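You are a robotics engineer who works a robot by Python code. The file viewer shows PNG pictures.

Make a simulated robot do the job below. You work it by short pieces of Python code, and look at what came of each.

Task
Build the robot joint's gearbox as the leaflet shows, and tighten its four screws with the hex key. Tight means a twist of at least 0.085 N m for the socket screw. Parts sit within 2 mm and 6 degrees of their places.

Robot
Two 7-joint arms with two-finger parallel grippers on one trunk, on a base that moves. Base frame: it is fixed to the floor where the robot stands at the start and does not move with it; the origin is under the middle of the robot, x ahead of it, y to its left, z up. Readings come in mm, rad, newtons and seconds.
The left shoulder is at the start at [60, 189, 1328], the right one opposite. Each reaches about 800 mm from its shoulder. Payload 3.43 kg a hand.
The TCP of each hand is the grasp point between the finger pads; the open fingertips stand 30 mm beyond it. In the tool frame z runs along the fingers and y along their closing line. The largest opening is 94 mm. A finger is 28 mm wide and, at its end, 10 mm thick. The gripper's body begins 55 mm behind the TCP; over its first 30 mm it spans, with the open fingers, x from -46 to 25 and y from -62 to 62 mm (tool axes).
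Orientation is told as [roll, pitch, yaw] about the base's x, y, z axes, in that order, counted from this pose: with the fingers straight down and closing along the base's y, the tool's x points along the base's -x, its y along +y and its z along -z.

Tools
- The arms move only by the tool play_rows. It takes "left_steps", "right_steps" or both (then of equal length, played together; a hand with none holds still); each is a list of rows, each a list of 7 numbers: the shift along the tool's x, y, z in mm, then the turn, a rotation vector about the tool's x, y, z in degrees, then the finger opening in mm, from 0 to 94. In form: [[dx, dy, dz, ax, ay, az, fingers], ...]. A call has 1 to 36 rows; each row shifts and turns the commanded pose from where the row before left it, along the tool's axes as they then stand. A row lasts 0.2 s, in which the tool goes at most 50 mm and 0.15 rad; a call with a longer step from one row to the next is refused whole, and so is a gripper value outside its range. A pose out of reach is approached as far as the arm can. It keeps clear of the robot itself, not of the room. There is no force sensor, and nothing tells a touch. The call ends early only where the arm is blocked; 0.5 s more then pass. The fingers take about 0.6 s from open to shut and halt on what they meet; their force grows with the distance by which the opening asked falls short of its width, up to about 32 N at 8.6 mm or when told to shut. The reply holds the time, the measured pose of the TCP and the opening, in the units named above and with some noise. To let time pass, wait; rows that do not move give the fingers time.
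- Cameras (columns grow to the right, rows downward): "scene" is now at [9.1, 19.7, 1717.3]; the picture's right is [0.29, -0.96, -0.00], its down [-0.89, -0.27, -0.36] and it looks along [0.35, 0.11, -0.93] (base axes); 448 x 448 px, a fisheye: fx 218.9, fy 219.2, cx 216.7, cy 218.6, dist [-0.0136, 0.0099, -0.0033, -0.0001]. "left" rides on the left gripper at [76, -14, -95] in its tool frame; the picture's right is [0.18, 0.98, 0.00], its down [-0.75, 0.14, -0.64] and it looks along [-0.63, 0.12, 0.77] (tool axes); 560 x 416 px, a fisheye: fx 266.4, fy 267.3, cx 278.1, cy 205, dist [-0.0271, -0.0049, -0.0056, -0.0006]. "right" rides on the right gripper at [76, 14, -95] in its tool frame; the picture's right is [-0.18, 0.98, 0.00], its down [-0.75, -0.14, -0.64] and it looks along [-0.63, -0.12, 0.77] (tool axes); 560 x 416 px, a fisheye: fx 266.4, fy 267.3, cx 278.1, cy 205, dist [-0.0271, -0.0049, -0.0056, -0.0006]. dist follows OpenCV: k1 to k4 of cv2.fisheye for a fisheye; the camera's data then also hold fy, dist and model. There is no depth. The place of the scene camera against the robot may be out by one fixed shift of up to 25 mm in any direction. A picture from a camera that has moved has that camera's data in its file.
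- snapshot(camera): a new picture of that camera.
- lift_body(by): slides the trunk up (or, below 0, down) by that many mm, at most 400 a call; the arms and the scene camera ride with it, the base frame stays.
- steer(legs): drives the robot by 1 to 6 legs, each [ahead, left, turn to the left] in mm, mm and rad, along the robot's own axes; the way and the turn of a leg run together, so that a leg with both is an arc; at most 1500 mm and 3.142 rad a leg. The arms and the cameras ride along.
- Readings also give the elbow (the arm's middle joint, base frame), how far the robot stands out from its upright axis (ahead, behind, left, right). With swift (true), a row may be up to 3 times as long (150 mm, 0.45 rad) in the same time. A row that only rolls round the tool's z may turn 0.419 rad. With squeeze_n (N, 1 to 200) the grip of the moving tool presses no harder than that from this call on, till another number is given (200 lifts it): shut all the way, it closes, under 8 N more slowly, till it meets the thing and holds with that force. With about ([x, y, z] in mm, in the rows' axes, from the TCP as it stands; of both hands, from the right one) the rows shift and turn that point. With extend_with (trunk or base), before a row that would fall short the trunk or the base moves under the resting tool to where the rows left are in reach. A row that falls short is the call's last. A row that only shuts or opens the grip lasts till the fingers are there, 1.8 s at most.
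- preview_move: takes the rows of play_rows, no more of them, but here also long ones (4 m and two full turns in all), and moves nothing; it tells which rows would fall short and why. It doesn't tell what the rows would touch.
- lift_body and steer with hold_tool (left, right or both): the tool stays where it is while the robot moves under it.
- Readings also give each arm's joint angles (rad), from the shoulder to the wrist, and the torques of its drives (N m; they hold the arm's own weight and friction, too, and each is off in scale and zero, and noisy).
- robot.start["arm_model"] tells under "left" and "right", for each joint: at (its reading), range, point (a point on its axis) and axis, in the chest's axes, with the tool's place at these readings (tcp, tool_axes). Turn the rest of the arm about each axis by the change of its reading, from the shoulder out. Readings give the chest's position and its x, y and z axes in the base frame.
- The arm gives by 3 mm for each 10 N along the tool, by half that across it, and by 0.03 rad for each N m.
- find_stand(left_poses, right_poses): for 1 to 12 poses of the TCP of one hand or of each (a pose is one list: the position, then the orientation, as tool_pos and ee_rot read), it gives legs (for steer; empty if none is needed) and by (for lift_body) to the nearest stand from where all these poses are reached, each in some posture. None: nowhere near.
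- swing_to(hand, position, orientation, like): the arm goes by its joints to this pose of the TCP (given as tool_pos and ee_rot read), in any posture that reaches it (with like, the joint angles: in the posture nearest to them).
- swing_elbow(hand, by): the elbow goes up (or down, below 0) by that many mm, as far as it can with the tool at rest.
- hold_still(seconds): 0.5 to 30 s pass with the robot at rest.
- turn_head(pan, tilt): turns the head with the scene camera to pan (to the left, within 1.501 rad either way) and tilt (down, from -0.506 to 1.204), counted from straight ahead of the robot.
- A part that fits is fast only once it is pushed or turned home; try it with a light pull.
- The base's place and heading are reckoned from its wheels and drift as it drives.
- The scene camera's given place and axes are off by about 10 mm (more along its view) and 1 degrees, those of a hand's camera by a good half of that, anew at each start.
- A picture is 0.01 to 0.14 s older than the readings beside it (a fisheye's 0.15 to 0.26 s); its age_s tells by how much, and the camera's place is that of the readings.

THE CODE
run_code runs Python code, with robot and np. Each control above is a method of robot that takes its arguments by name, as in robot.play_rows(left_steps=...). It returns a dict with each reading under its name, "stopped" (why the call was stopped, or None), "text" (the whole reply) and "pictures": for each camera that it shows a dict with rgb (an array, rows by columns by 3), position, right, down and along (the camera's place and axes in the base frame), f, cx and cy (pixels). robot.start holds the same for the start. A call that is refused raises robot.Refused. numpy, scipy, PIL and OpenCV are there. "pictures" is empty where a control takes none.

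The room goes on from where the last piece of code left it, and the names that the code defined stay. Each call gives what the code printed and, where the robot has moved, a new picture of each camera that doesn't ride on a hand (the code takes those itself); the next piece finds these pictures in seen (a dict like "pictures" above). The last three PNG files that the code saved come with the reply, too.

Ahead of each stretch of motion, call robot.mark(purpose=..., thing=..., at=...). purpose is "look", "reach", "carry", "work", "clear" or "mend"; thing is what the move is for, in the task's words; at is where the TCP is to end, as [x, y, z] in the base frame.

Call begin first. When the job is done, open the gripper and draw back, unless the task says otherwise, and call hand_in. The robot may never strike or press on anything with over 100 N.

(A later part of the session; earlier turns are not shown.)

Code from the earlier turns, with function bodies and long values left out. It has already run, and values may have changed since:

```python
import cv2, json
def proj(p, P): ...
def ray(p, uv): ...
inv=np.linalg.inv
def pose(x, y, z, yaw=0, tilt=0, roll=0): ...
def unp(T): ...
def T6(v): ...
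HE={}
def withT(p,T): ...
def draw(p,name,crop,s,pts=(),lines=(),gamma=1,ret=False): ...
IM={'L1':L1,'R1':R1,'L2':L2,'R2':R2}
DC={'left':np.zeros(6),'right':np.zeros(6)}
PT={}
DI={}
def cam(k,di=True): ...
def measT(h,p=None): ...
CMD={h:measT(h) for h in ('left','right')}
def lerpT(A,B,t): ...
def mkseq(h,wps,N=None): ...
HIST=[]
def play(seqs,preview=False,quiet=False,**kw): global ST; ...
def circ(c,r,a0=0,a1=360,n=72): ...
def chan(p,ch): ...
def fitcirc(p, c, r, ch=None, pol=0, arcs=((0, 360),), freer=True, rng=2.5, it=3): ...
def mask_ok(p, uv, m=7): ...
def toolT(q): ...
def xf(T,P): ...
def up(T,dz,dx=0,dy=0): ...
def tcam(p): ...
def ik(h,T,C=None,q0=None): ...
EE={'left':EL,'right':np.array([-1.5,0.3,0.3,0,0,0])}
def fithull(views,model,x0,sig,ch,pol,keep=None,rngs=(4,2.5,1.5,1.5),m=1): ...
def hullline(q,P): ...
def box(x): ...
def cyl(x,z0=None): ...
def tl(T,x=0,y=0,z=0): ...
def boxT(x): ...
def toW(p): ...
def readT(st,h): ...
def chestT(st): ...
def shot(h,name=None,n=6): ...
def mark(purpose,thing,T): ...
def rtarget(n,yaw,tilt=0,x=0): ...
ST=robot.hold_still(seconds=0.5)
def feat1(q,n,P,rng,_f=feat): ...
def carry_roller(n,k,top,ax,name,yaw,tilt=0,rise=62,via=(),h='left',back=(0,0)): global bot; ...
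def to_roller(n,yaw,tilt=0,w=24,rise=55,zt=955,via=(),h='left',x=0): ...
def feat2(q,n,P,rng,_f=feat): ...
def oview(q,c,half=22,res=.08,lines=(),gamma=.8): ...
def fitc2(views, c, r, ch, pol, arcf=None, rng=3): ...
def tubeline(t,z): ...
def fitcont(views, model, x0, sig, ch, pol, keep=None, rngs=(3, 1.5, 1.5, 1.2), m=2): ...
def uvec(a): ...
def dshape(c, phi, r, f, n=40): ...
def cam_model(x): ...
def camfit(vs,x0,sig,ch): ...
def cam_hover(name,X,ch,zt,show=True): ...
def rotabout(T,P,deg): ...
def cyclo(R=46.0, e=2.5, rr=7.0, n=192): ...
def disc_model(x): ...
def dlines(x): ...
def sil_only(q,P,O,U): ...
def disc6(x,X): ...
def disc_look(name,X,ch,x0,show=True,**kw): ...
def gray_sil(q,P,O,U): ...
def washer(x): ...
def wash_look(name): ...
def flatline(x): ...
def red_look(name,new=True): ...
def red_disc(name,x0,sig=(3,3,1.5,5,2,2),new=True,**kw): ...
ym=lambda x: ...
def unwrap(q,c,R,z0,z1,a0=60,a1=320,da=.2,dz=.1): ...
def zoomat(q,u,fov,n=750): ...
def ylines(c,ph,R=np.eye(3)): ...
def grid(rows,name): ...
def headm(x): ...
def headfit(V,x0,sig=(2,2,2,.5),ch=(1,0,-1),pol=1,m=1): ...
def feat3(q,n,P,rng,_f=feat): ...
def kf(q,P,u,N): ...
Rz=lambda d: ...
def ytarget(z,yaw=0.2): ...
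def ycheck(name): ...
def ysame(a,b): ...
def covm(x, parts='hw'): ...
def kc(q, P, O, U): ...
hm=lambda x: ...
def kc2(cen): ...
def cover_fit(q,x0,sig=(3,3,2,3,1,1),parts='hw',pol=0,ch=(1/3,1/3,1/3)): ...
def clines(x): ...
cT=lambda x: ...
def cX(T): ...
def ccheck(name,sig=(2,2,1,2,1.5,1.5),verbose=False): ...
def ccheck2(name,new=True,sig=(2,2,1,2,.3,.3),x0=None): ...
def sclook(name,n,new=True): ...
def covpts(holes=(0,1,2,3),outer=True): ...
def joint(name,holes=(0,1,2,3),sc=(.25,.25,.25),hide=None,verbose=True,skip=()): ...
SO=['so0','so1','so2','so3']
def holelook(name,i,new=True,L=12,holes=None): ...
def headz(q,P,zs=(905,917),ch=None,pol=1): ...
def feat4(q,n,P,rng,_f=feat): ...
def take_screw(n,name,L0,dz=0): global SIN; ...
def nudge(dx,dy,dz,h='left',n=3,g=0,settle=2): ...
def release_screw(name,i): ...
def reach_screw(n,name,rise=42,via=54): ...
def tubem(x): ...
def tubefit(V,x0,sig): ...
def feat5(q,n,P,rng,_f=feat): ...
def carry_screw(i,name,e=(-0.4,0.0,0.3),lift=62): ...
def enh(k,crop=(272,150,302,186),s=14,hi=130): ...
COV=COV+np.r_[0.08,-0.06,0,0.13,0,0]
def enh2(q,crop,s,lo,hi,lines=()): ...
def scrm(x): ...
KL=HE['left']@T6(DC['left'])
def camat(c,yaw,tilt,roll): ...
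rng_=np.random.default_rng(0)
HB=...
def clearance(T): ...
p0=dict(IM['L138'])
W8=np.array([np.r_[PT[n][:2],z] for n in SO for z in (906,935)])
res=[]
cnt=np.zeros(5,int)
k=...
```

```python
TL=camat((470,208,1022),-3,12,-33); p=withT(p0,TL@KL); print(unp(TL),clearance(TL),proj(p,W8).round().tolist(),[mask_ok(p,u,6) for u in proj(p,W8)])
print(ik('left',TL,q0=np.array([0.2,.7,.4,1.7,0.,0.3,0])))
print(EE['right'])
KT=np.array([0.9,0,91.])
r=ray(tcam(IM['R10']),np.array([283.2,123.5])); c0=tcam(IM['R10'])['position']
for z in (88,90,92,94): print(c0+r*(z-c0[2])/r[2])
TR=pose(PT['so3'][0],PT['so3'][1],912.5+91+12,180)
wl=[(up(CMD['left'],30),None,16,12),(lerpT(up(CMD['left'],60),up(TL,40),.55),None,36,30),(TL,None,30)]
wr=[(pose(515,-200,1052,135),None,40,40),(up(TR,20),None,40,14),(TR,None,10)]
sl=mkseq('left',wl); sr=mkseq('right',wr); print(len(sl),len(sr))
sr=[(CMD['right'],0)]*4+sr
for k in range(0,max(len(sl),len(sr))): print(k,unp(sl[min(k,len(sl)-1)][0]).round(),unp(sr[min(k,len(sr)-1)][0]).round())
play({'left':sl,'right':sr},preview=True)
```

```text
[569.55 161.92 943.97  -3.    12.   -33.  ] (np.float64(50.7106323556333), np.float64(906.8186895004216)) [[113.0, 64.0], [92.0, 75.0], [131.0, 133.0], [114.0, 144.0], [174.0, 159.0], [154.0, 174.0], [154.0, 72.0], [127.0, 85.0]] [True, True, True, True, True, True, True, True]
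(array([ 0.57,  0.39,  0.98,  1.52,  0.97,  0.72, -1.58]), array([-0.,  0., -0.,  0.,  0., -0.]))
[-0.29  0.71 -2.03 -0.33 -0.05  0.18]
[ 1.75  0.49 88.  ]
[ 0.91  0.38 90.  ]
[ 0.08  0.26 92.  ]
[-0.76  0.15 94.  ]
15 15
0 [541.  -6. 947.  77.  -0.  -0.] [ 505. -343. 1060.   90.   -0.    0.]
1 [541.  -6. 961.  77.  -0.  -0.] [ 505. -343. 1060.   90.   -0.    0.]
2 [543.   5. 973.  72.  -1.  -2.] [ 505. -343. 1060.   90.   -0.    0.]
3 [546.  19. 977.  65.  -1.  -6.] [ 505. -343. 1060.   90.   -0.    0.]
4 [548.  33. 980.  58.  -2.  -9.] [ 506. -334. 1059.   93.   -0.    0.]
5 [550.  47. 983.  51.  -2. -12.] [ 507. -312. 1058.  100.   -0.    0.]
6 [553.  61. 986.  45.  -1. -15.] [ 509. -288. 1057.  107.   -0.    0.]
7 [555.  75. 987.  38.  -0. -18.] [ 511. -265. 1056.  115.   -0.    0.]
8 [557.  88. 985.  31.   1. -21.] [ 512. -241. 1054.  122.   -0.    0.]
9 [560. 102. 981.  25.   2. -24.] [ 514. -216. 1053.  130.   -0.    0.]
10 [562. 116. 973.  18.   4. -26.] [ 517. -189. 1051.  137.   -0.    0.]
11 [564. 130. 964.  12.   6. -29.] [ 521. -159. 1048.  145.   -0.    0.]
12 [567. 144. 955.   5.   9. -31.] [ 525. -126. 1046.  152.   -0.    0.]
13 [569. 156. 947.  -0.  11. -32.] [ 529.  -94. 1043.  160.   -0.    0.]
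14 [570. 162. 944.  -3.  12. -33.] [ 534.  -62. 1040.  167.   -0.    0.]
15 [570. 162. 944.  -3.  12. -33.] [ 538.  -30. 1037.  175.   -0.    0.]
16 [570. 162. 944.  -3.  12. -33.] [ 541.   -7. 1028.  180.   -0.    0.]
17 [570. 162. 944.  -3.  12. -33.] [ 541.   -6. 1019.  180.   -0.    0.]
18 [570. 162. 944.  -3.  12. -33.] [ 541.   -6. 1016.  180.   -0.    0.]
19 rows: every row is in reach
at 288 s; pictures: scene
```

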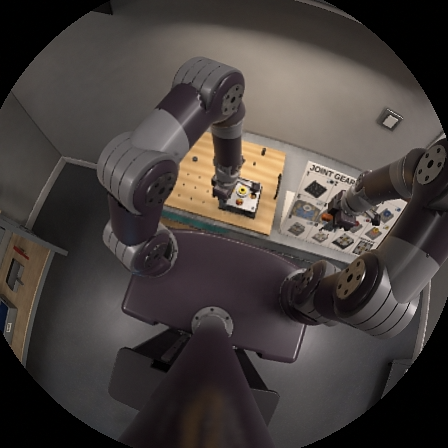

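```python
mark('carry','hex key to the near-left socket screw',TR)
sl=mkseq('left',wl); sr=[(CMD['right'],0)]*4+mkseq('right',wr); sr+= [sr[-1]]*3
play({'left':sl,'right':sr},squeeze_n=200)
SDONE=set(range(4))
shot('right','R11',14); shot('left','L139',14)
qr,C=joint('R11',holes=[]); ql,C2=joint('L139',holes=[])
hl=[circ(np.r_[PT[n][:2],912.5],4.7) for n in SO]
draw(qr,'r.png',(60,0,500,280),3,gamma=.8,lines=clines(COV)[:4]+hl)
draw(ql,'l.png',(0,0,400,416),3,gamma=.8,lines=clines(COV)[:4]+hl)
print(ST['text'])
```

```text
left 22 rows t 293.4 cmd [569.55 161.92 943.97  -3.    12.   -33.  ] err [ 0.46 -1.45 -0.14 -0.29  0.37 -0.09] w 22.9
right 22 rows t 293.4 cmd [ 541.11   -6.24 1015.5   180.     -0.      0.  ] err [-1.51 -1.74  0.15 -0.08 -0.02  0.26] w 21.3
R11 n 8 119 cover d [-0.01 -0.17  0.02] edge [-0.27  0.    0.  ] rms 0.13 true-cmd [-1.34 -0.4  -1.69 -0.03  0.03  0.3 ]
L139 n 6 159 cover d [ 0.05 -0.01  0.09] edge [0.34 0.   1.25] rms 0.17 true-cmd [ 0.54  0.53 -1.79 -0.12  0.28 -0.13]
clock: 293.4
left_tool_pos: [591.9, -26.3, 944.0]
left_ee_rot: [-0.577, -0.214, -0.368]
left_gripper_width: 22.9
left_joint angles: [0.557, 0.127, 1.354, 1.251, 0.855, 0.815, -1.4]
left_joint torques: [0.55, -8.18, -8.22, -2.72, 0.32, 0.57, -0.03]
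left_elbow: [462.5, 56.4, 1347.1]
right_tool_pos: [510.5, -175.9, 1016.7]
right_ee_rot: [0.005, 0.001, 2.824]
right_gripper_width: 21.3
right_joint angles: [-0.775, 0.443, 0.401, 1.742, -0.009, 0.557, -2.36]
right_joint torques: [-0.3, -15.73, -11.58, -6.01, 0.03, 0.19, -0.01]
right_elbow: [356.8, -251.7, 1430.5]
left joints allow a turn about the tool's z of: [1.745, -4.712]
right joints allow a turn about the tool's z of: [5.236, -0.524]
trunk travel left (down, up): [-785.0, 205.0]
robot x, y, heading: [166.2, -142.2, -0.314]
stands out: [438.0, 249.0, 415.0, 280.0]
chest position: [168.7, -143.8, 1209.0]
chest axes: [[0.9498, -0.3128, -0.0011], [0.3128, 0.9498, -0.001], [0.0014, 0.0006, 1.0]]
head pan, tilt: [0.297, 1.201]
at 293 s; pictures: scene, r.png, l.png
```

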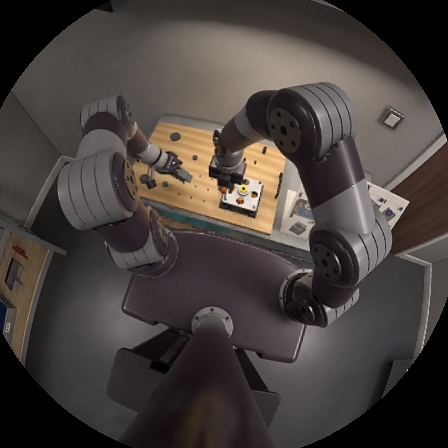

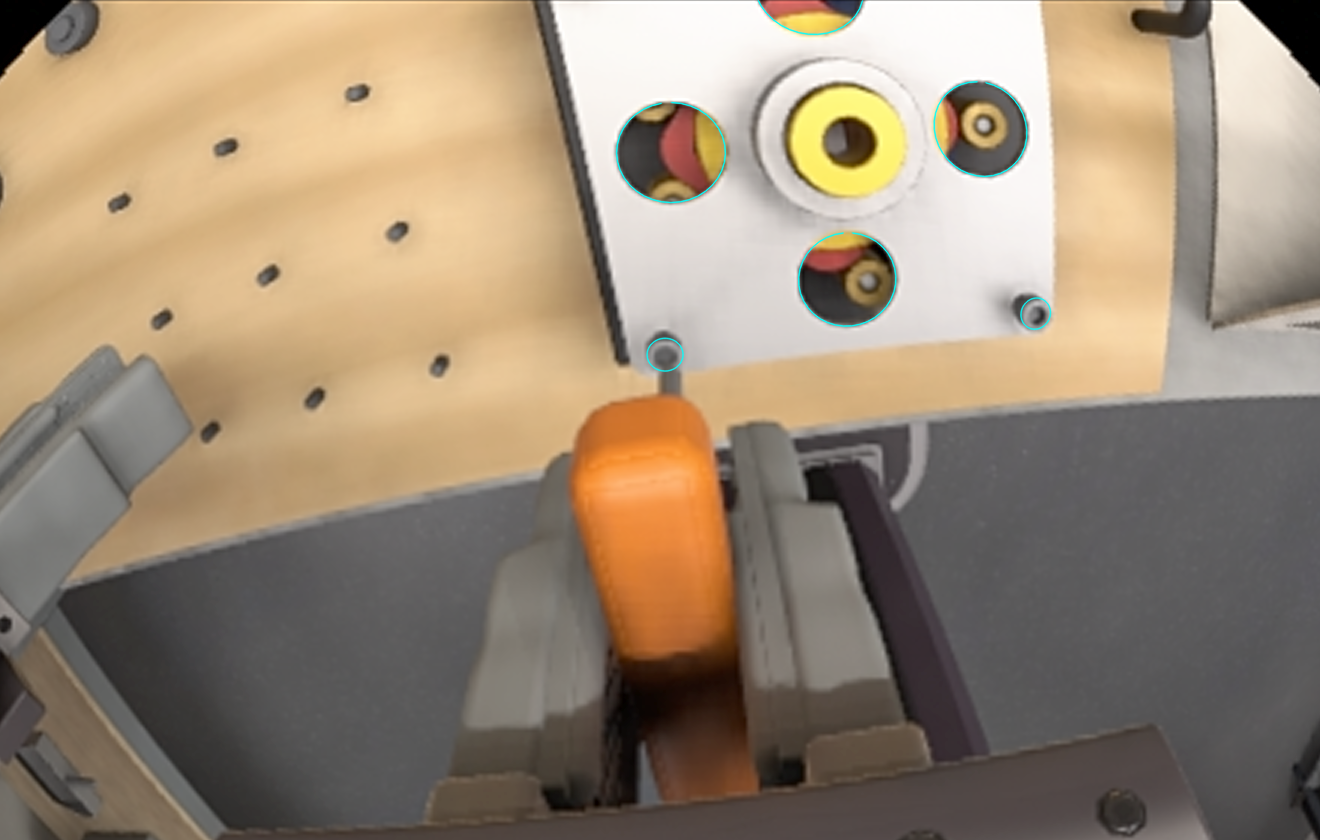

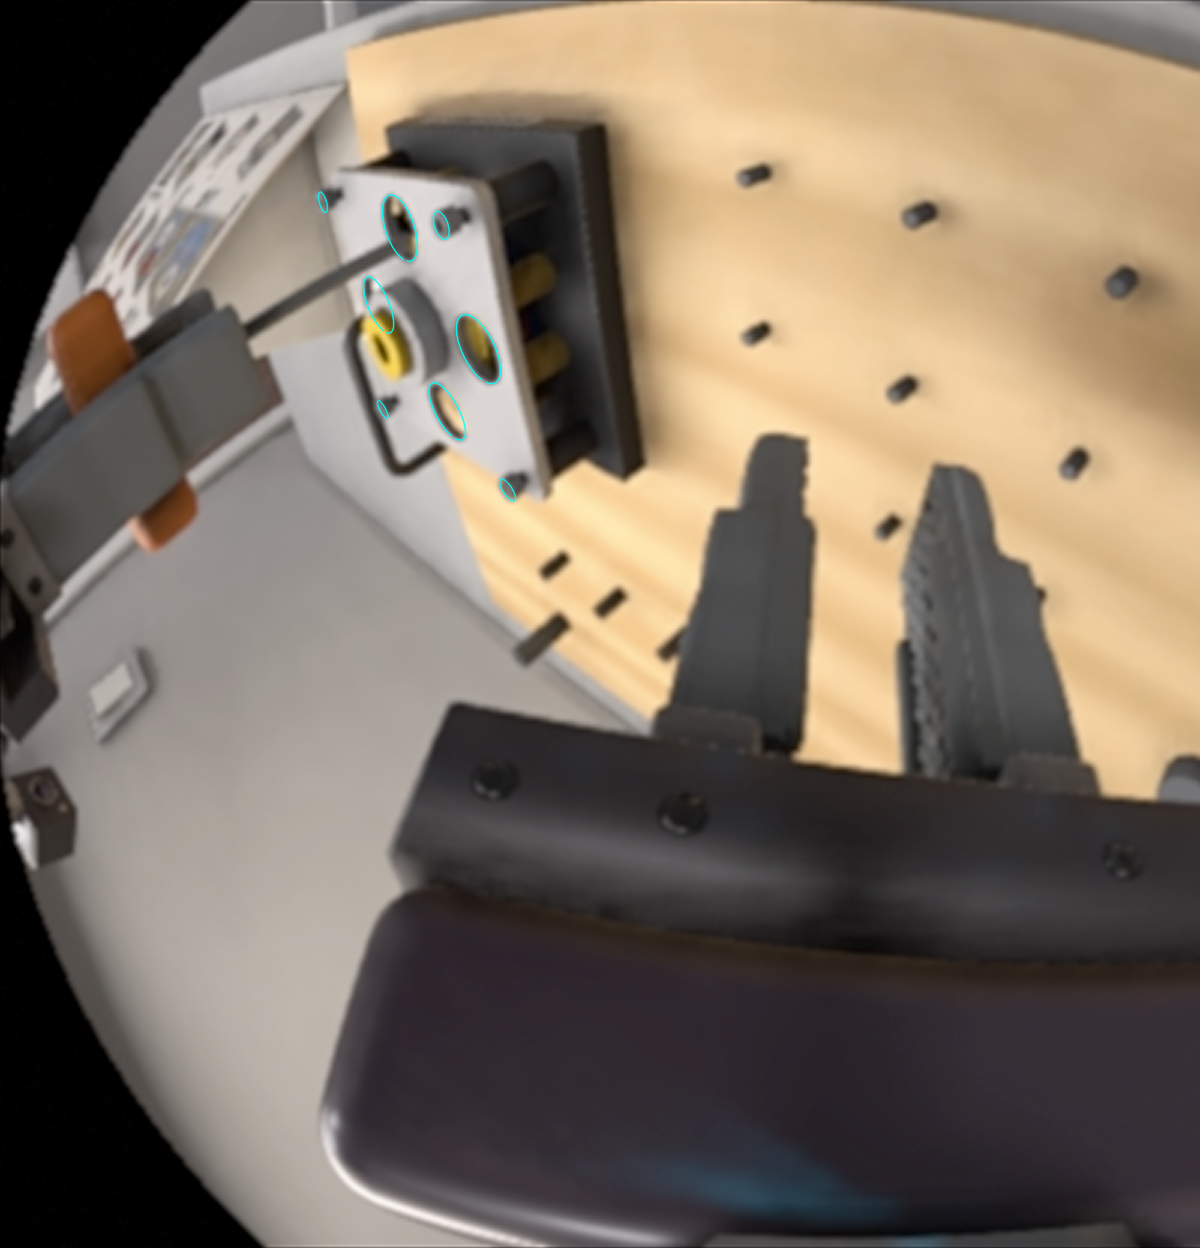

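```python
def sideview(q,P,half=12,z=(900,975),res=.07,lo=0,hi=255,marks=()):
    d=q['position']-np.r_[P[:2],0]; s=np.cross([0,0,1.],d); s/=np.linalg.norm(s)
    a=np.arange(-half,half,res); zz=np.arange(z[1],z[0],-res)
    G=np.r_[P[:2],0]+a[None,:,None]*s+zz[:,None,None]*np.array([0,0,1.]); uv=proj(q,G).astype(np.float32)
    im=cv2.remap(q['rgb'],uv[...,0],uv[...,1],cv2.INTER_CUBIC); im=np.ascontiguousarray((255*np.clip((im.astype(float)-lo)/(hi-lo),0,1)**.8).astype(np.uint8))
    for k in range(int(z[0]//5*5+5),int(z[1]),5): y=int((z[1]-k)/res); cv2.line(im,(0,y),(25,y),(255,0,0),1); cv2.putText(im,str(k),(0,y-3),0,.45,(255,0,0),1)
    x=int(half/res); cv2.line(im,(x,0),(x,25),(255,0,0),1); cv2.line(im,(x,im.shape[0]-25),(x,im.shape[0]),(255,0,0),1)
    for l in marks:
        l=np.array(l); r=l-q['position']; n=np.cross(s,[0,0,1.]); t=((np.r_[P[:2],0]-q['position'])@n)/(r@n); X=q['position']+t[:,None]*r
        u=np.stack([((X-np.r_[P[:2],0])@s+half)/res,(z[1]-X[:,2])/res],-1); cv2.polylines(im,[np.round(u*16).astype(np.int32)],False,(0,255,255),1,cv2.LINE_AA,4)
    return im
Tr=toolT(qr); tip=xf(Tr,np.array([0.9,0.38,90])); print(unp(Tr),tip-PT['so3'])
P=PT['so3']
grid([[sideview(ql,P),sideview(ql,P,marks=[circ(tip,2.5),circ(np.r_[P[:2],912.5],4.7)]),sideview(qr,P),sideview(qr,P,marks=[circ(tip,2.5),circ(np.r_[P[:2],912.5],4.7)])]],'y.png')
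grid([[sideview(ql,PT[n],half=10,z=(896,922),res=.05,marks=[circ(np.r_[PT[n][:2],912.5],4.7)]) for n in SO]],'l2.png')
```

```text
[ 539.76   -6.65 1013.81  179.97    0.03    0.3 ] [-0.48 -1.26 25.29]
at 293 s; pictures: y.png, l2.png
```

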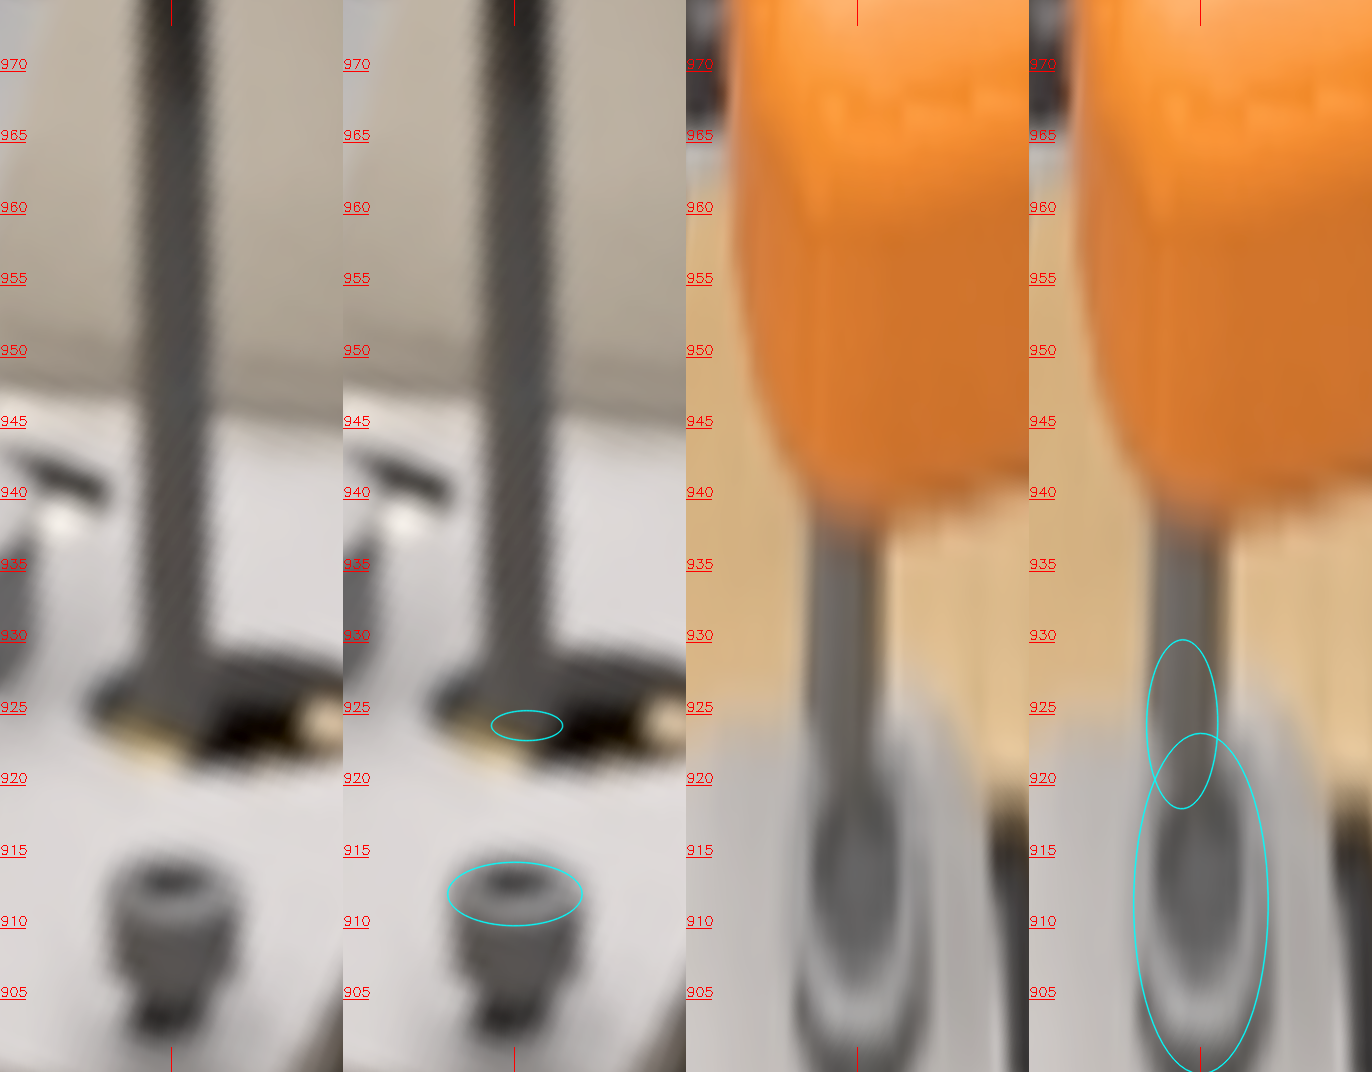

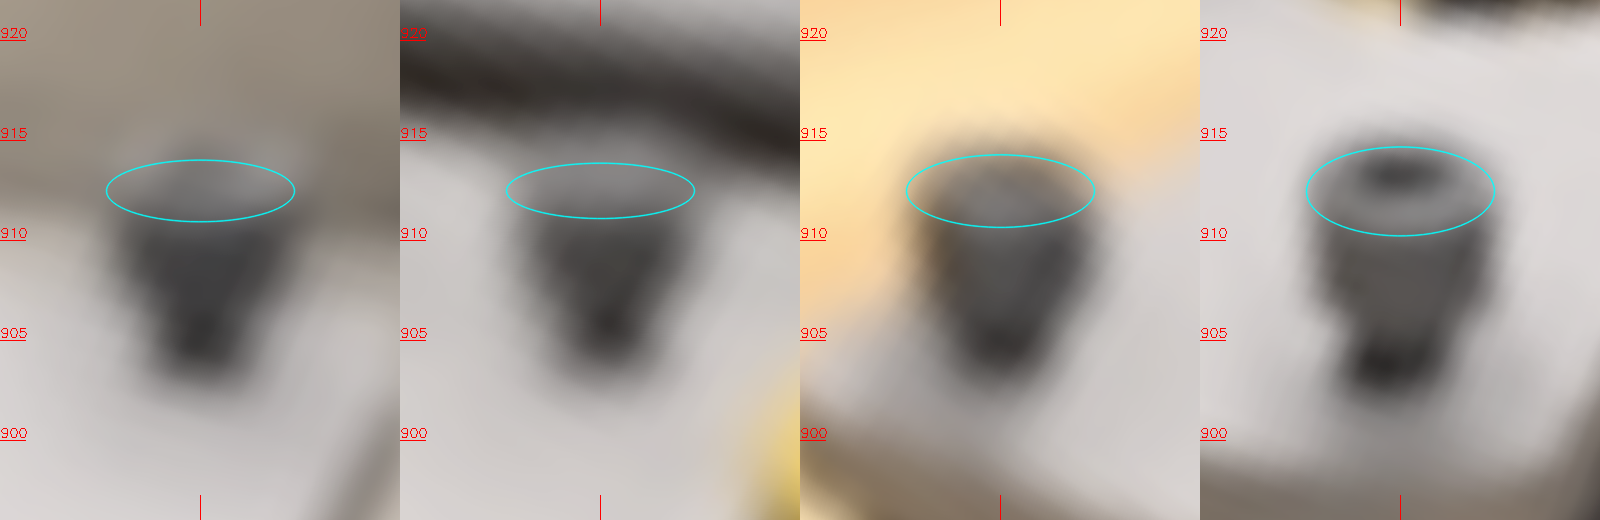

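```python
from scipy.ndimage import map_coordinates, gaussian_filter1d
def lateral(q,P,zs,r,rng=1.8,ch=None,c0=0.):
    # centre and half width of a dark upright bar near the vertical through P, seen from q
    d=q['position']-np.r_[P[:2],0]; s=np.cross([0,0,1.],d); s/=np.linalg.norm(s); a=np.arange(-12,12,.04); g=chan(q,ch); out=[]
    for z0,z1 in zs:
        zz=np.linspace(z0,z1,12); uv=proj(q,np.r_[P[:2],0]+a[None,:,None]*s+zz[:,None,None]*np.array([0,0,1.]))
        pr=map_coordinates(g,[uv[...,1],uv[...,0]],order=3).mean(0); dg=gaussian_filter1d(pr,5,order=1); e=[]
        for sg in (-1,1):
            m=np.abs(a-c0-sg*r)<rng; v=(sg*dg)[m]; w=np.clip(v-.5*v.max(),0,None); e.append((a[m]*w).sum()/w.sum())
        out.append(((e[0]+e[1])/2,(e[1]-e[0])/2))
    return s,np.array(out)
sl_,o=lateral(ql,P,[(z,z+4) for z in (931,936,950,955,960,965,970)],2.5); print(sl_,o.T)
print('head L',lateral(ql,P,[(908,910),(910,912)],4.7)[1].T)
sr_,o2=lateral(qr,P,[(z,z+2) for z in (925,928,931,934)],2.6,c0=-.8); print(sr_,o2.T)
print('head R',lateral(qr,P,[(904,907),(907,910),(910,913)],4.7)[1].T)
for n in ('so3','so0'):
    Ph=np.r_[PT[n][:2],912.7]; print(n,fitcirc(qr,Ph,2.8,None,1,arcs=((-100,100),),rng=1.5))
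grid([[oview(qr,np.r_[PT[n][:2],912.7],half=8,res=.025,lines=[circ(np.r_[PT[n][:2],912.7],4.7)]) for n in ('so3','so0')]],'y.png')
```

```text
[-0.95 -0.31  0.  ] [[0.18 0.22 0.2  0.19 0.17 0.16 0.12]
 [2.43 2.43 2.52 2.52 2.49 2.44 2.38]]
head L [[0.19 0.2 ]
 [4.51 4.72]]
[ 0.14  0.99 -0.  ] [[-1.   -0.89 -0.82 -0.77]
 [ 2.78  2.83  2.79  2.74]]
head R [[0.31 0.29 0.36]
 [4.87 4.92 3.7 ]]
so3 (array([540.52,  -6.32, 912.7 ]), np.float64(3.1275809970099795), 0.08684958312504709)
so0 (array([ 540.11, -110.48,  912.7 ]), np.float64(2.7280386434152857), 0.043973462276993856)
at 293 s; pictures: y.png
```

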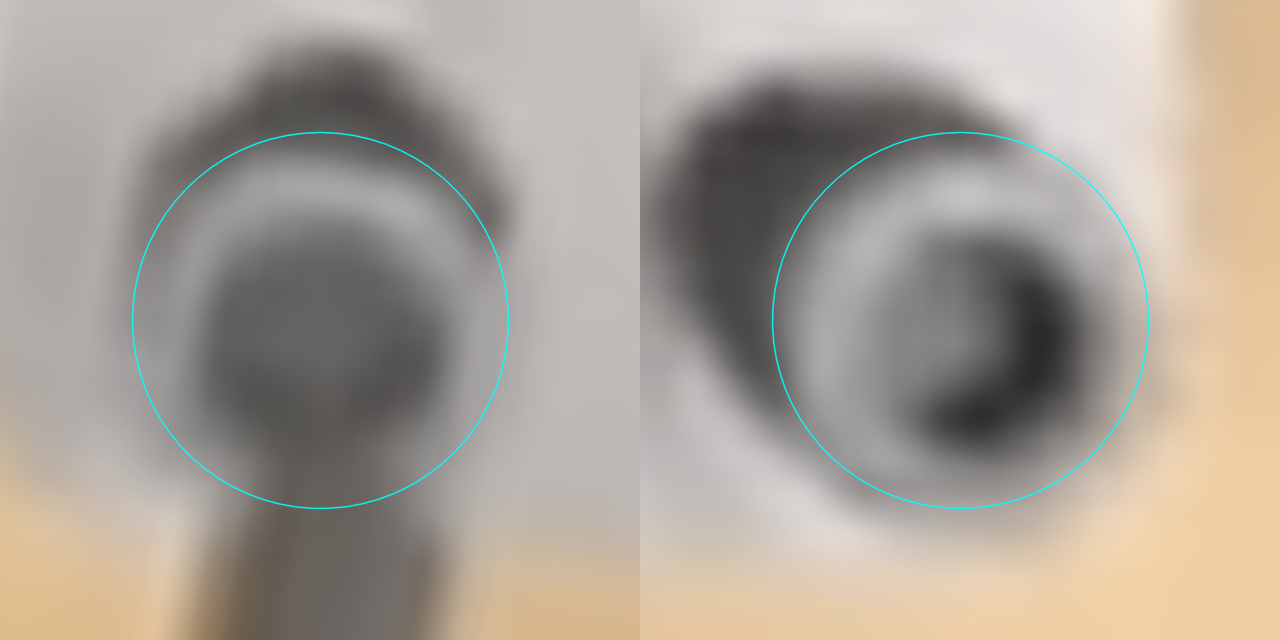

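```python
KT=xf(inv(Tr),np.array([541.2,-7.16,923.7])); print(KT)
fin=[]
w=21.3
for sg in (-1,1):
    for (hx,y0,y1,z0,z1) in ((14,0,10,31.7,0),(17,0,14.5,0,-55)):
        for xx in (-hx,hx):
            for yy in (y0,y1): fin.append([xf(Tr,np.array([xx,sg*(w/2+yy),z])) for z in (z0,z1)])
axis=[xf(Tr,np.array([0,0,z])) for z in (100,-80)]
grid([[sideview(ql,Tr[:3,3],half=50,z=(940,1090),res=.125),sideview(ql,Tr[:3,3],half=50,z=(940,1090),res=.125,marks=fin+[axis])]],'y.png')
try:
    print(robot.preview_move(right_steps=[[0,0,0,0,0,23.9,0]]*12,about=[1.5,0,90])['text'])
    print(robot.preview_move(right_steps=[[0,0,0.1,0,0,23.9,0]]*12,about=[1.5,0,90])['text'])
except Exception as e: print('ERR',e)
```

```text
[ 1.48  0.04 90.11]
every row is in reach
every row is in reach
at 293 s; pictures: scene, y.png
```

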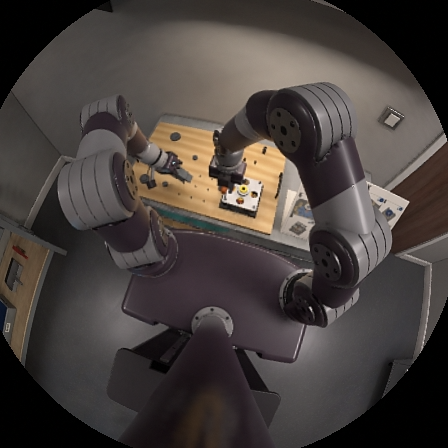

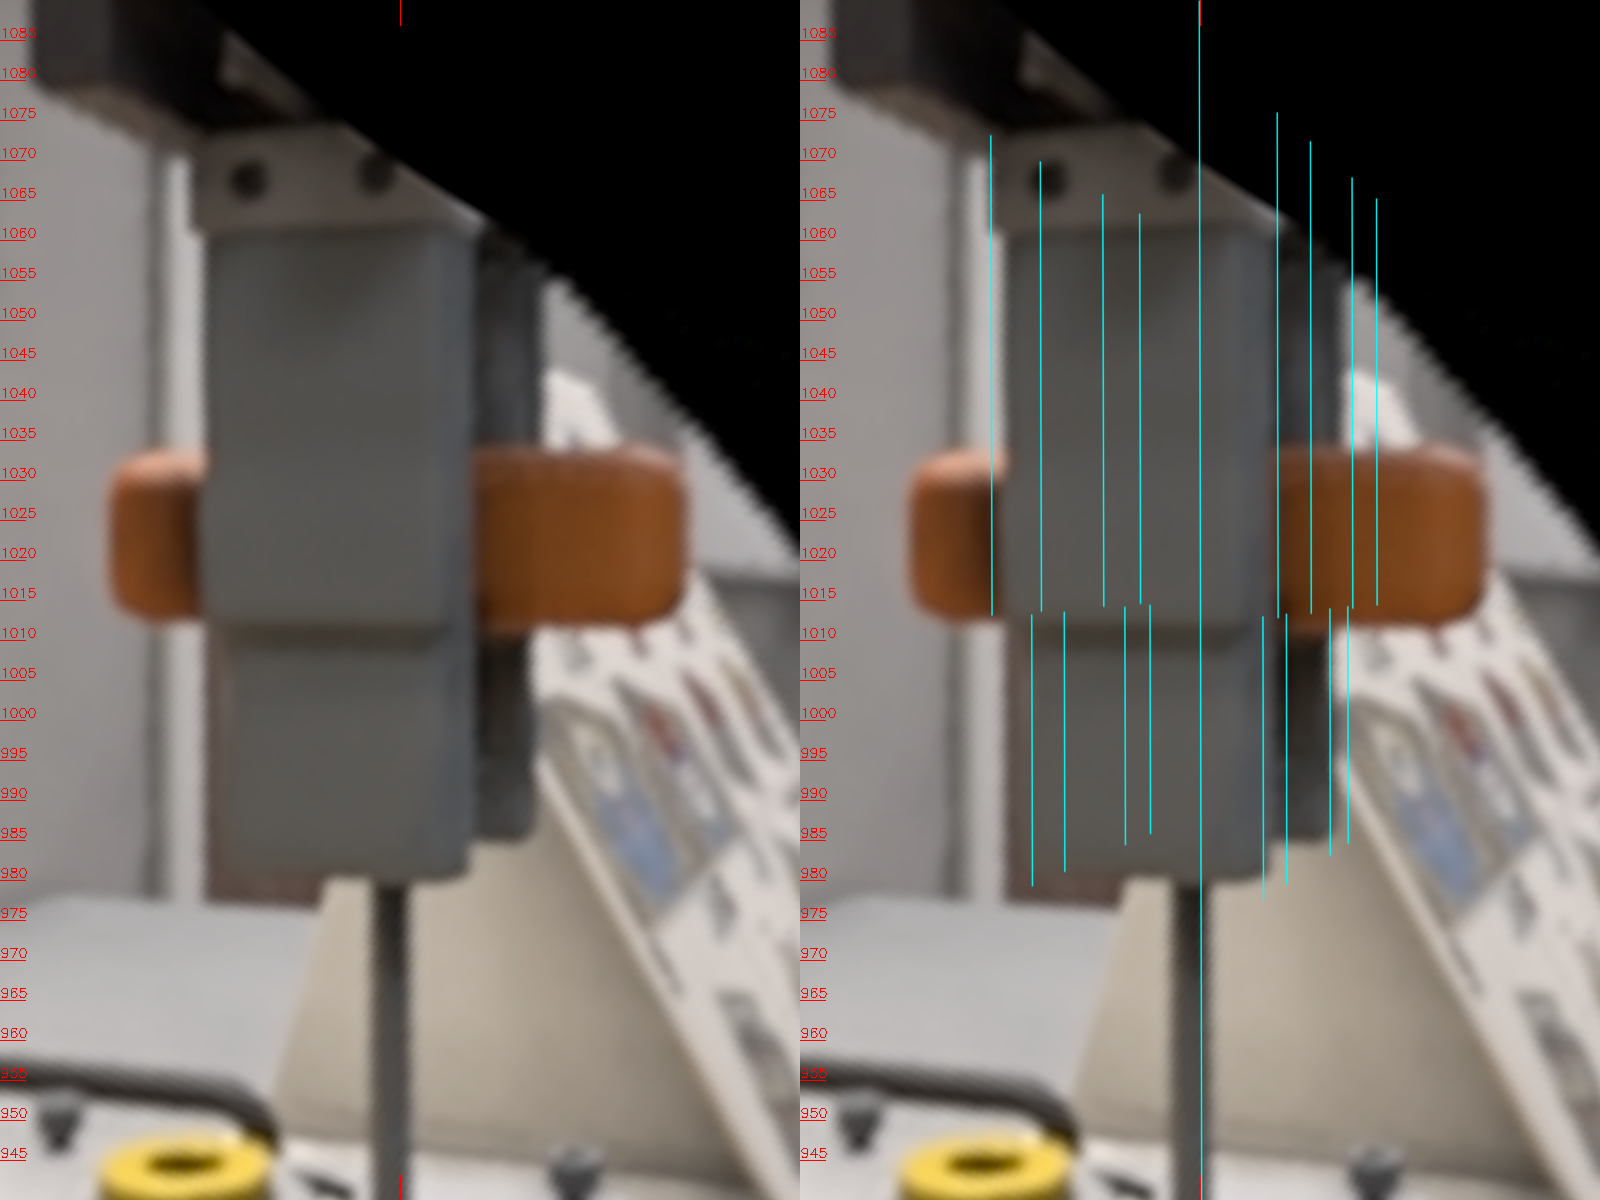

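```python
def wrench(h='right'):
    return np.round(ST[h+'_joint torques'],2).tolist()
NR=[12]; NL=[140]
def keylook(i,show=True,zs=None):
    rn='R%d'%NR[0]; ln='L%d'%NL[0]; NR[0]+=1; NL[0]+=1
    shot('right',rn,12); shot('left',ln,12)
    qr,C=joint(rn,holes=[],verbose=False,sc=(.1,.1,.1)); ql,C2=joint(ln,holes=[],verbose=False,sc=(.1,.1,.1),hide=lambda q,X,U:keyhide(q,U,toolT(qr)))
    Tr=toolT(qr); P=PT[SO[i]]; tip=xf(Tr,KT); z=tip[2]
    s,o=lateral(ql,P,[(z+25,z+32),(z+32,z+40),(z+40,z+48)],2.5,c0=(tip-P)@lateral(ql,P,[(950,955)],2.5)[0])
    sh=lateral(ql,P,[(908.5,911.5)],4.7)[1]
    print(rn,'cmd',unp(CMD['right'])[:4],'true-cmd',((unp(Tr)-unp(CMD['right'])+180)%360-180),'\n tip-post',tip[:2]-P[:2],'z',round(z,2),'| left: pred',round((tip-P)@s,2),'shaft',o[:,0],'head',sh[0],'\n tq',wrench(),'j7',ST['right_joint angles'][6],'w',ST['right_gripper_width'])
    if show:
        grid([[sideview(ql,P,z=(898,950),res=.06),sideview(qr,P,z=(893,945),res=.06),draw(qr,'r.png',(270,95,297,153),15,gamma=.8,ret=True)]],'y.png')
    return qr,ql,Tr,tip
def keyhide(q,U,Tr):
    A=proj(q,np.array([xf(Tr,KT*[1,1,0]+[0,0,z]) for z in np.arange(30,95,2.)])); return np.linalg.norm(U[:,None]-A[None],axis=2).min(1)>6
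T=up(CMD['right'],-8.8,-.3,.9)
mark('carry','hex key into the socket screw',T)
nudge(-.3,.9,-8.8,h='right',n=3)
qr,ql,Tr,tip=keylook(3)
```

```text
R12 cmd [ 540.81   -5.34 1006.7   180.  ] true-cmd [-1.54  0.46 -1.65 -0.07  0.04  0.34] 
 tip-post [-0.43  0.78] z 914.94 | left: pred 0.16 shaft [1.11 1.11 1.04] head [0.2  4.59] 
 tq [0.14, -16.66, -10.99, -5.39, 0.07, 0.02, -0.05] j7 -2.356 w 21.3
at 295 s; pictures: scene, y.png
```

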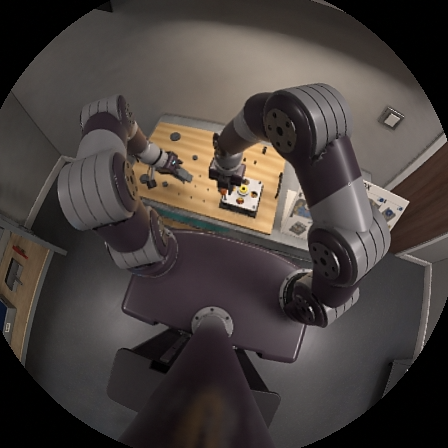

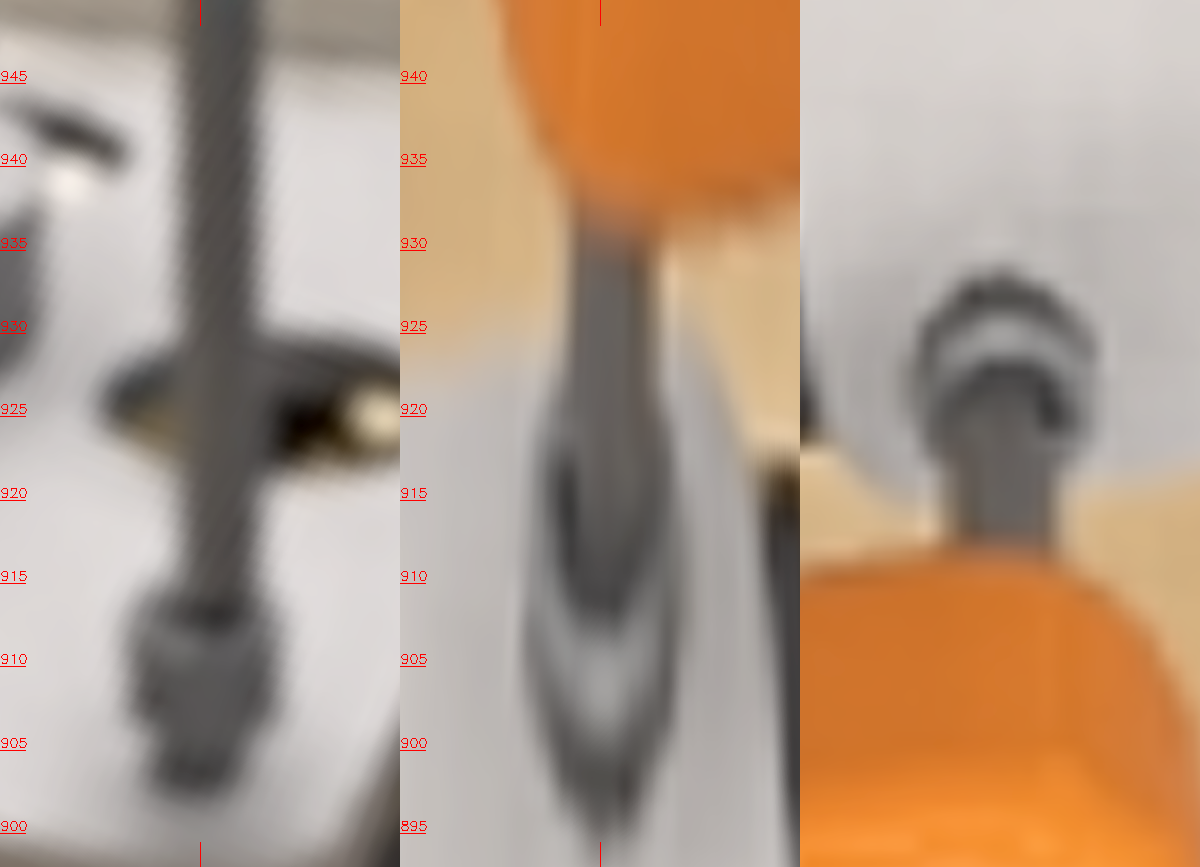

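```python
for k in ('R11','R12'):
    p=IM[k]; q_,C=joint(k,holes=[],sc=(.1,.1,.1)); print('   meas-cmd',(unp(measT('right',p))-unp(p['cmd'])+180)%360-180,'read-cmd',(unp(readT(p['st'],'right'))-unp(p['cmd'])+180)%360-180,p['st']['right_joint angles'])
    print('   tip',xf(toolT(q_),KT)-PT['so3'], fitcirc(q_,np.r_[PT['so0'][:2],912.7],2.8,None,1,rng=1.5))
Tr0=toolT(cam('R11'))
grid([[sideview(cam('L139'),Tr0[:3,3],half=45,z=(960,1050),res=.11),sideview(cam('L140'),Tr0[:3,3],half=45,z=(960-8.8,1050-8.8),res=.11)]],'y.png')
```

```text
R11 n 8 119 cover d [-0.   -0.03  0.01] edge [-0.26  0.    0.  ] rms 0.13 true-cmd [-1.34 -0.26 -1.79 -0.03  0.03  0.32]
   meas-cmd [-1.51 -1.74  0.15 -0.08 -0.02  0.26] read-cmd [-1.03 -1.99  1.2  -0.2  -0.06  0.29] [-0.775, 0.443, 0.401, 1.742, -0.009, 0.557, -2.36]
   tip [ 0.09 -0.8  25.07] (array([ 539.98, -110.33,  912.7 ]), np.float64(2.8405672026125597), 0.08807653731001783)
R12 n 8 117 cover d [ 0.   -0.05  0.01] edge [-0.26  0.    0.  ] rms 0.13 true-cmd [-1.54  0.46 -1.65 -0.07  0.04  0.34]
   meas-cmd [-0.76 -0.84  0.12  0.01  0.03  0.24] read-cmd [-0.53 -0.93 -0.9  -0.2  -0.06  0.29] [-0.778, 0.464, 0.41, 1.731, -0.009, 0.538, -2.356]
   tip [-0.43  0.78 16.42] (array([ 539.94, -110.22,  912.7 ]), np.float64(2.764530126802832), 0.09921073895170898)
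at 295 s; pictures: y.png
```

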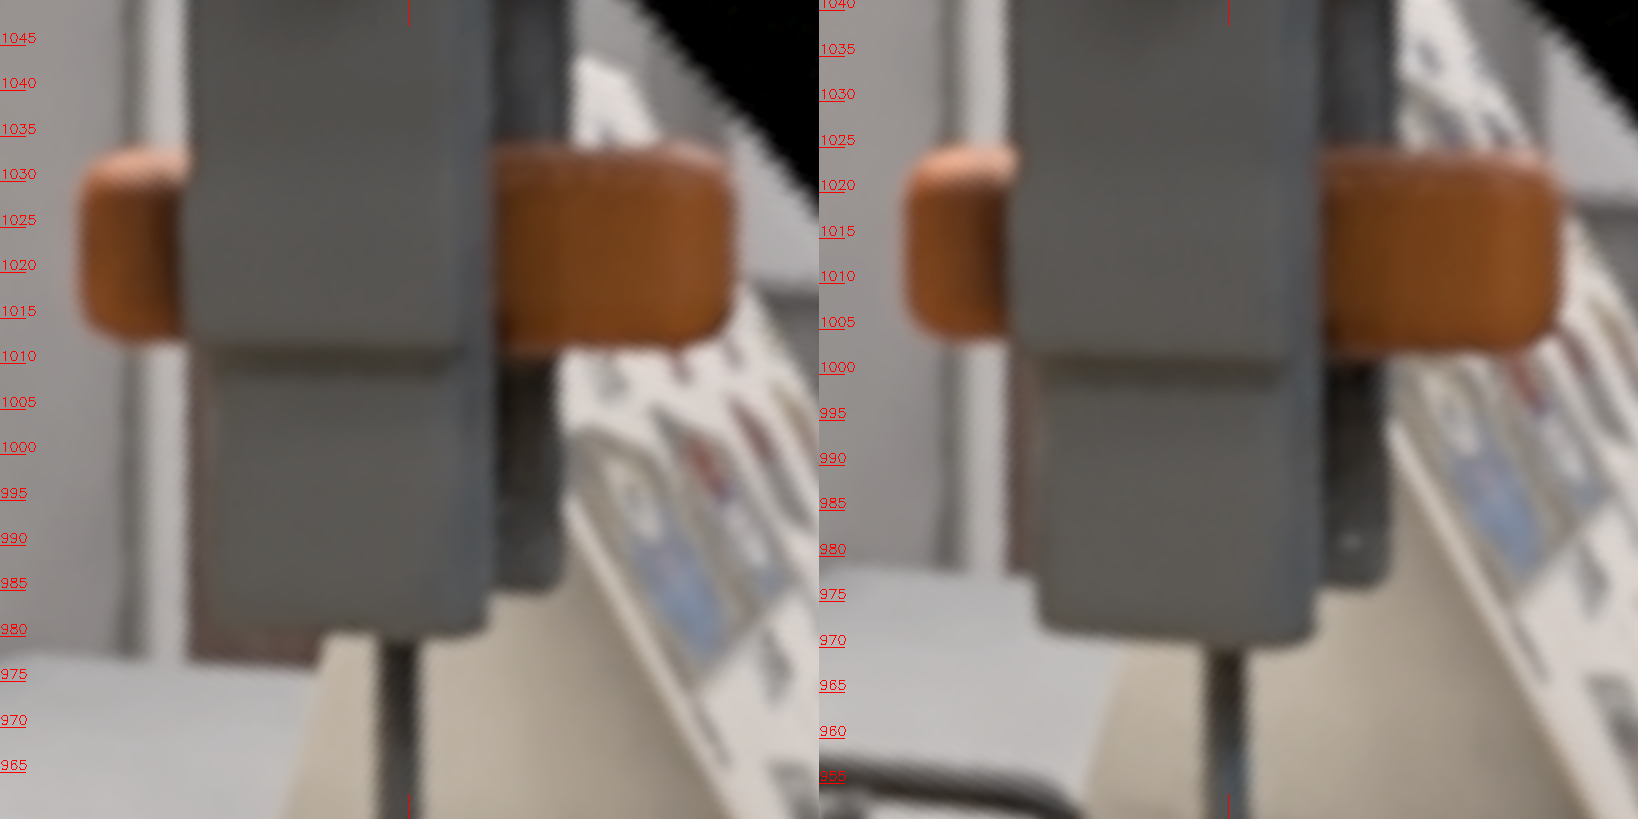

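```python
qr,ql,Tr,tip=keylook(3)
for k in ('L139','L140','L141'):
    print(k,DI[k],unp(toolT(cam(k))),lateral(cam(k),P,[(916,919),(931,935),(950,955),(960,965)],2.5,c0=.6)[1][:,0])
for k in ('R11','R12','R13'):
    q_=cam(k); T_=toolT(q_); print(k,fitcirc(q_,np.r_[PT['so3'][:2],912.9],4.5,None,-1,arcs=((-70,70),),freer=False,rng=1.2),xf(T_,KT)-PT['so3'])
```

```text
R13 cmd [ 540.81   -5.34 1006.7   180.  ] true-cmd [-1.54  0.45 -1.65 -0.07  0.04  0.34] 
 tip-post [-0.42  0.78] z 914.94 | left: pred 0.16 shaft [1.12 1.11 1.05] head [0.2  4.59] 
 tq [0.14, -16.66, -10.99, -5.39, 0.07, 0.02, -0.05] j7 -2.356 w 21.3
L139 [ 2.32 -0.07  0.25 -0.22  1.85 -2.64] [570.09 162.46 942.18  -3.12  12.28 -33.13] [-0.45  0.18  0.2   0.16]
L140 [ 0.53  0.28  0.51  0.49  2.98 -2.33] [570.49 161.43 943.07  -3.12  12.22 -33.11] [1.18 1.13 1.12 1.05]
L141 [ 0.53  0.29  0.51  0.54  2.95 -2.31] [570.5  161.43 943.06  -3.12  12.22 -33.11] [1.19 1.13 1.12 1.05]
R11 (array([540.81,  -6.1 , 912.9 ]), 4.5, 0.11319736909635877) [ 0.09 -0.8  25.07]
R12 (array([541.07,  -6.12, 912.9 ]), 4.5, 0.16182881495475596) [-0.43  0.78 16.42]
R13 (array([541.06,  -6.16, 912.9 ]), 4.5, 0.1608625156818242) [-0.42  0.78 16.42]
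at 295 s; pictures: y.png
```

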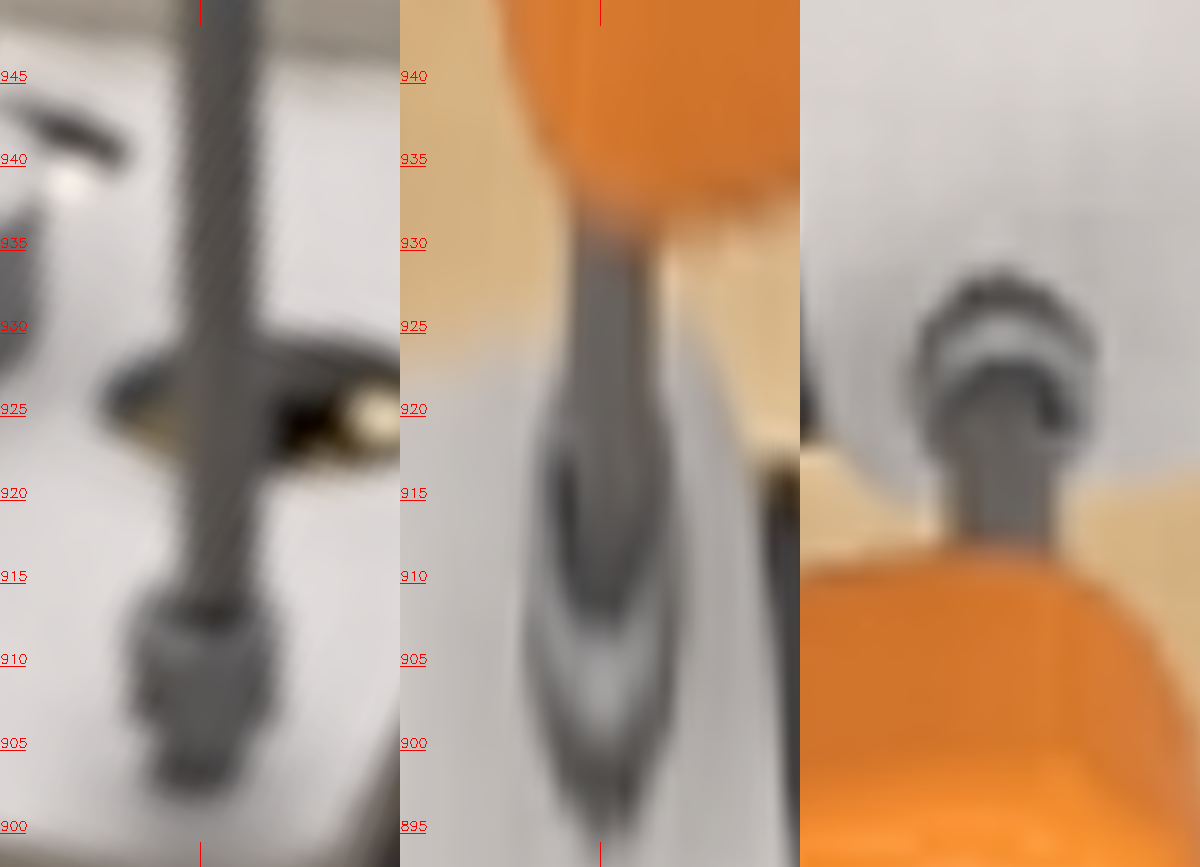

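```python
def still(s=0.5):
    global ST
    ST=robot.hold_still(seconds=s); HIST.append(ST)
for k in range(2):
    still(0.5); qr,ql,Tr,tip=keylook(3); print(unp(toolT(ql)),ST['right_joint angles'],ST['chest position'],ST['chest axes'][2])
```

```text
R14 cmd [ 540.81   -5.34 1006.7   180.  ] true-cmd [-1.12  0.06 -1.8  -0.06  0.06  0.34] 
 tip-post [-0.04  0.38] z 914.79 | left: pred -0.08 shaft [0.76 0.73 0.71] head [0.17 4.55] 
 tq [-0.03, -16.71, -11.16, -5.47, 0.08, 0.1, -0.07] j7 -2.354 w 21.3
[570.5  161.41 942.98  -3.12  12.23 -33.14] [-0.778, 0.464, 0.41, 1.731, -0.01, 0.538, -2.354] [168.8, -143.6, 1209.0] [0.0015, 0.0008, 1.0]
R15 cmd [ 540.81   -5.34 1006.7   180.  ] true-cmd [-1.1   0.05 -1.76 -0.06  0.07  0.35] 
 tip-post [-0.03  0.36] z 914.84 | left: pred -0.08 shaft [0.78 0.72 0.73] head [0.18 4.57] 
 tq [-0.12, -16.6, -11.22, -5.5, 0.08, 0.09, -0.05] j7 -2.354 w 21.3
[570.57 161.38 942.9   -3.14  12.25 -33.16] [-0.778, 0.464, 0.41, 1.731, -0.01, 0.538, -2.354] [168.8, -143.6, 1209.0] [0.0015, 0.0008, 1.0]
at 296 s; pictures: scene, y.png
```

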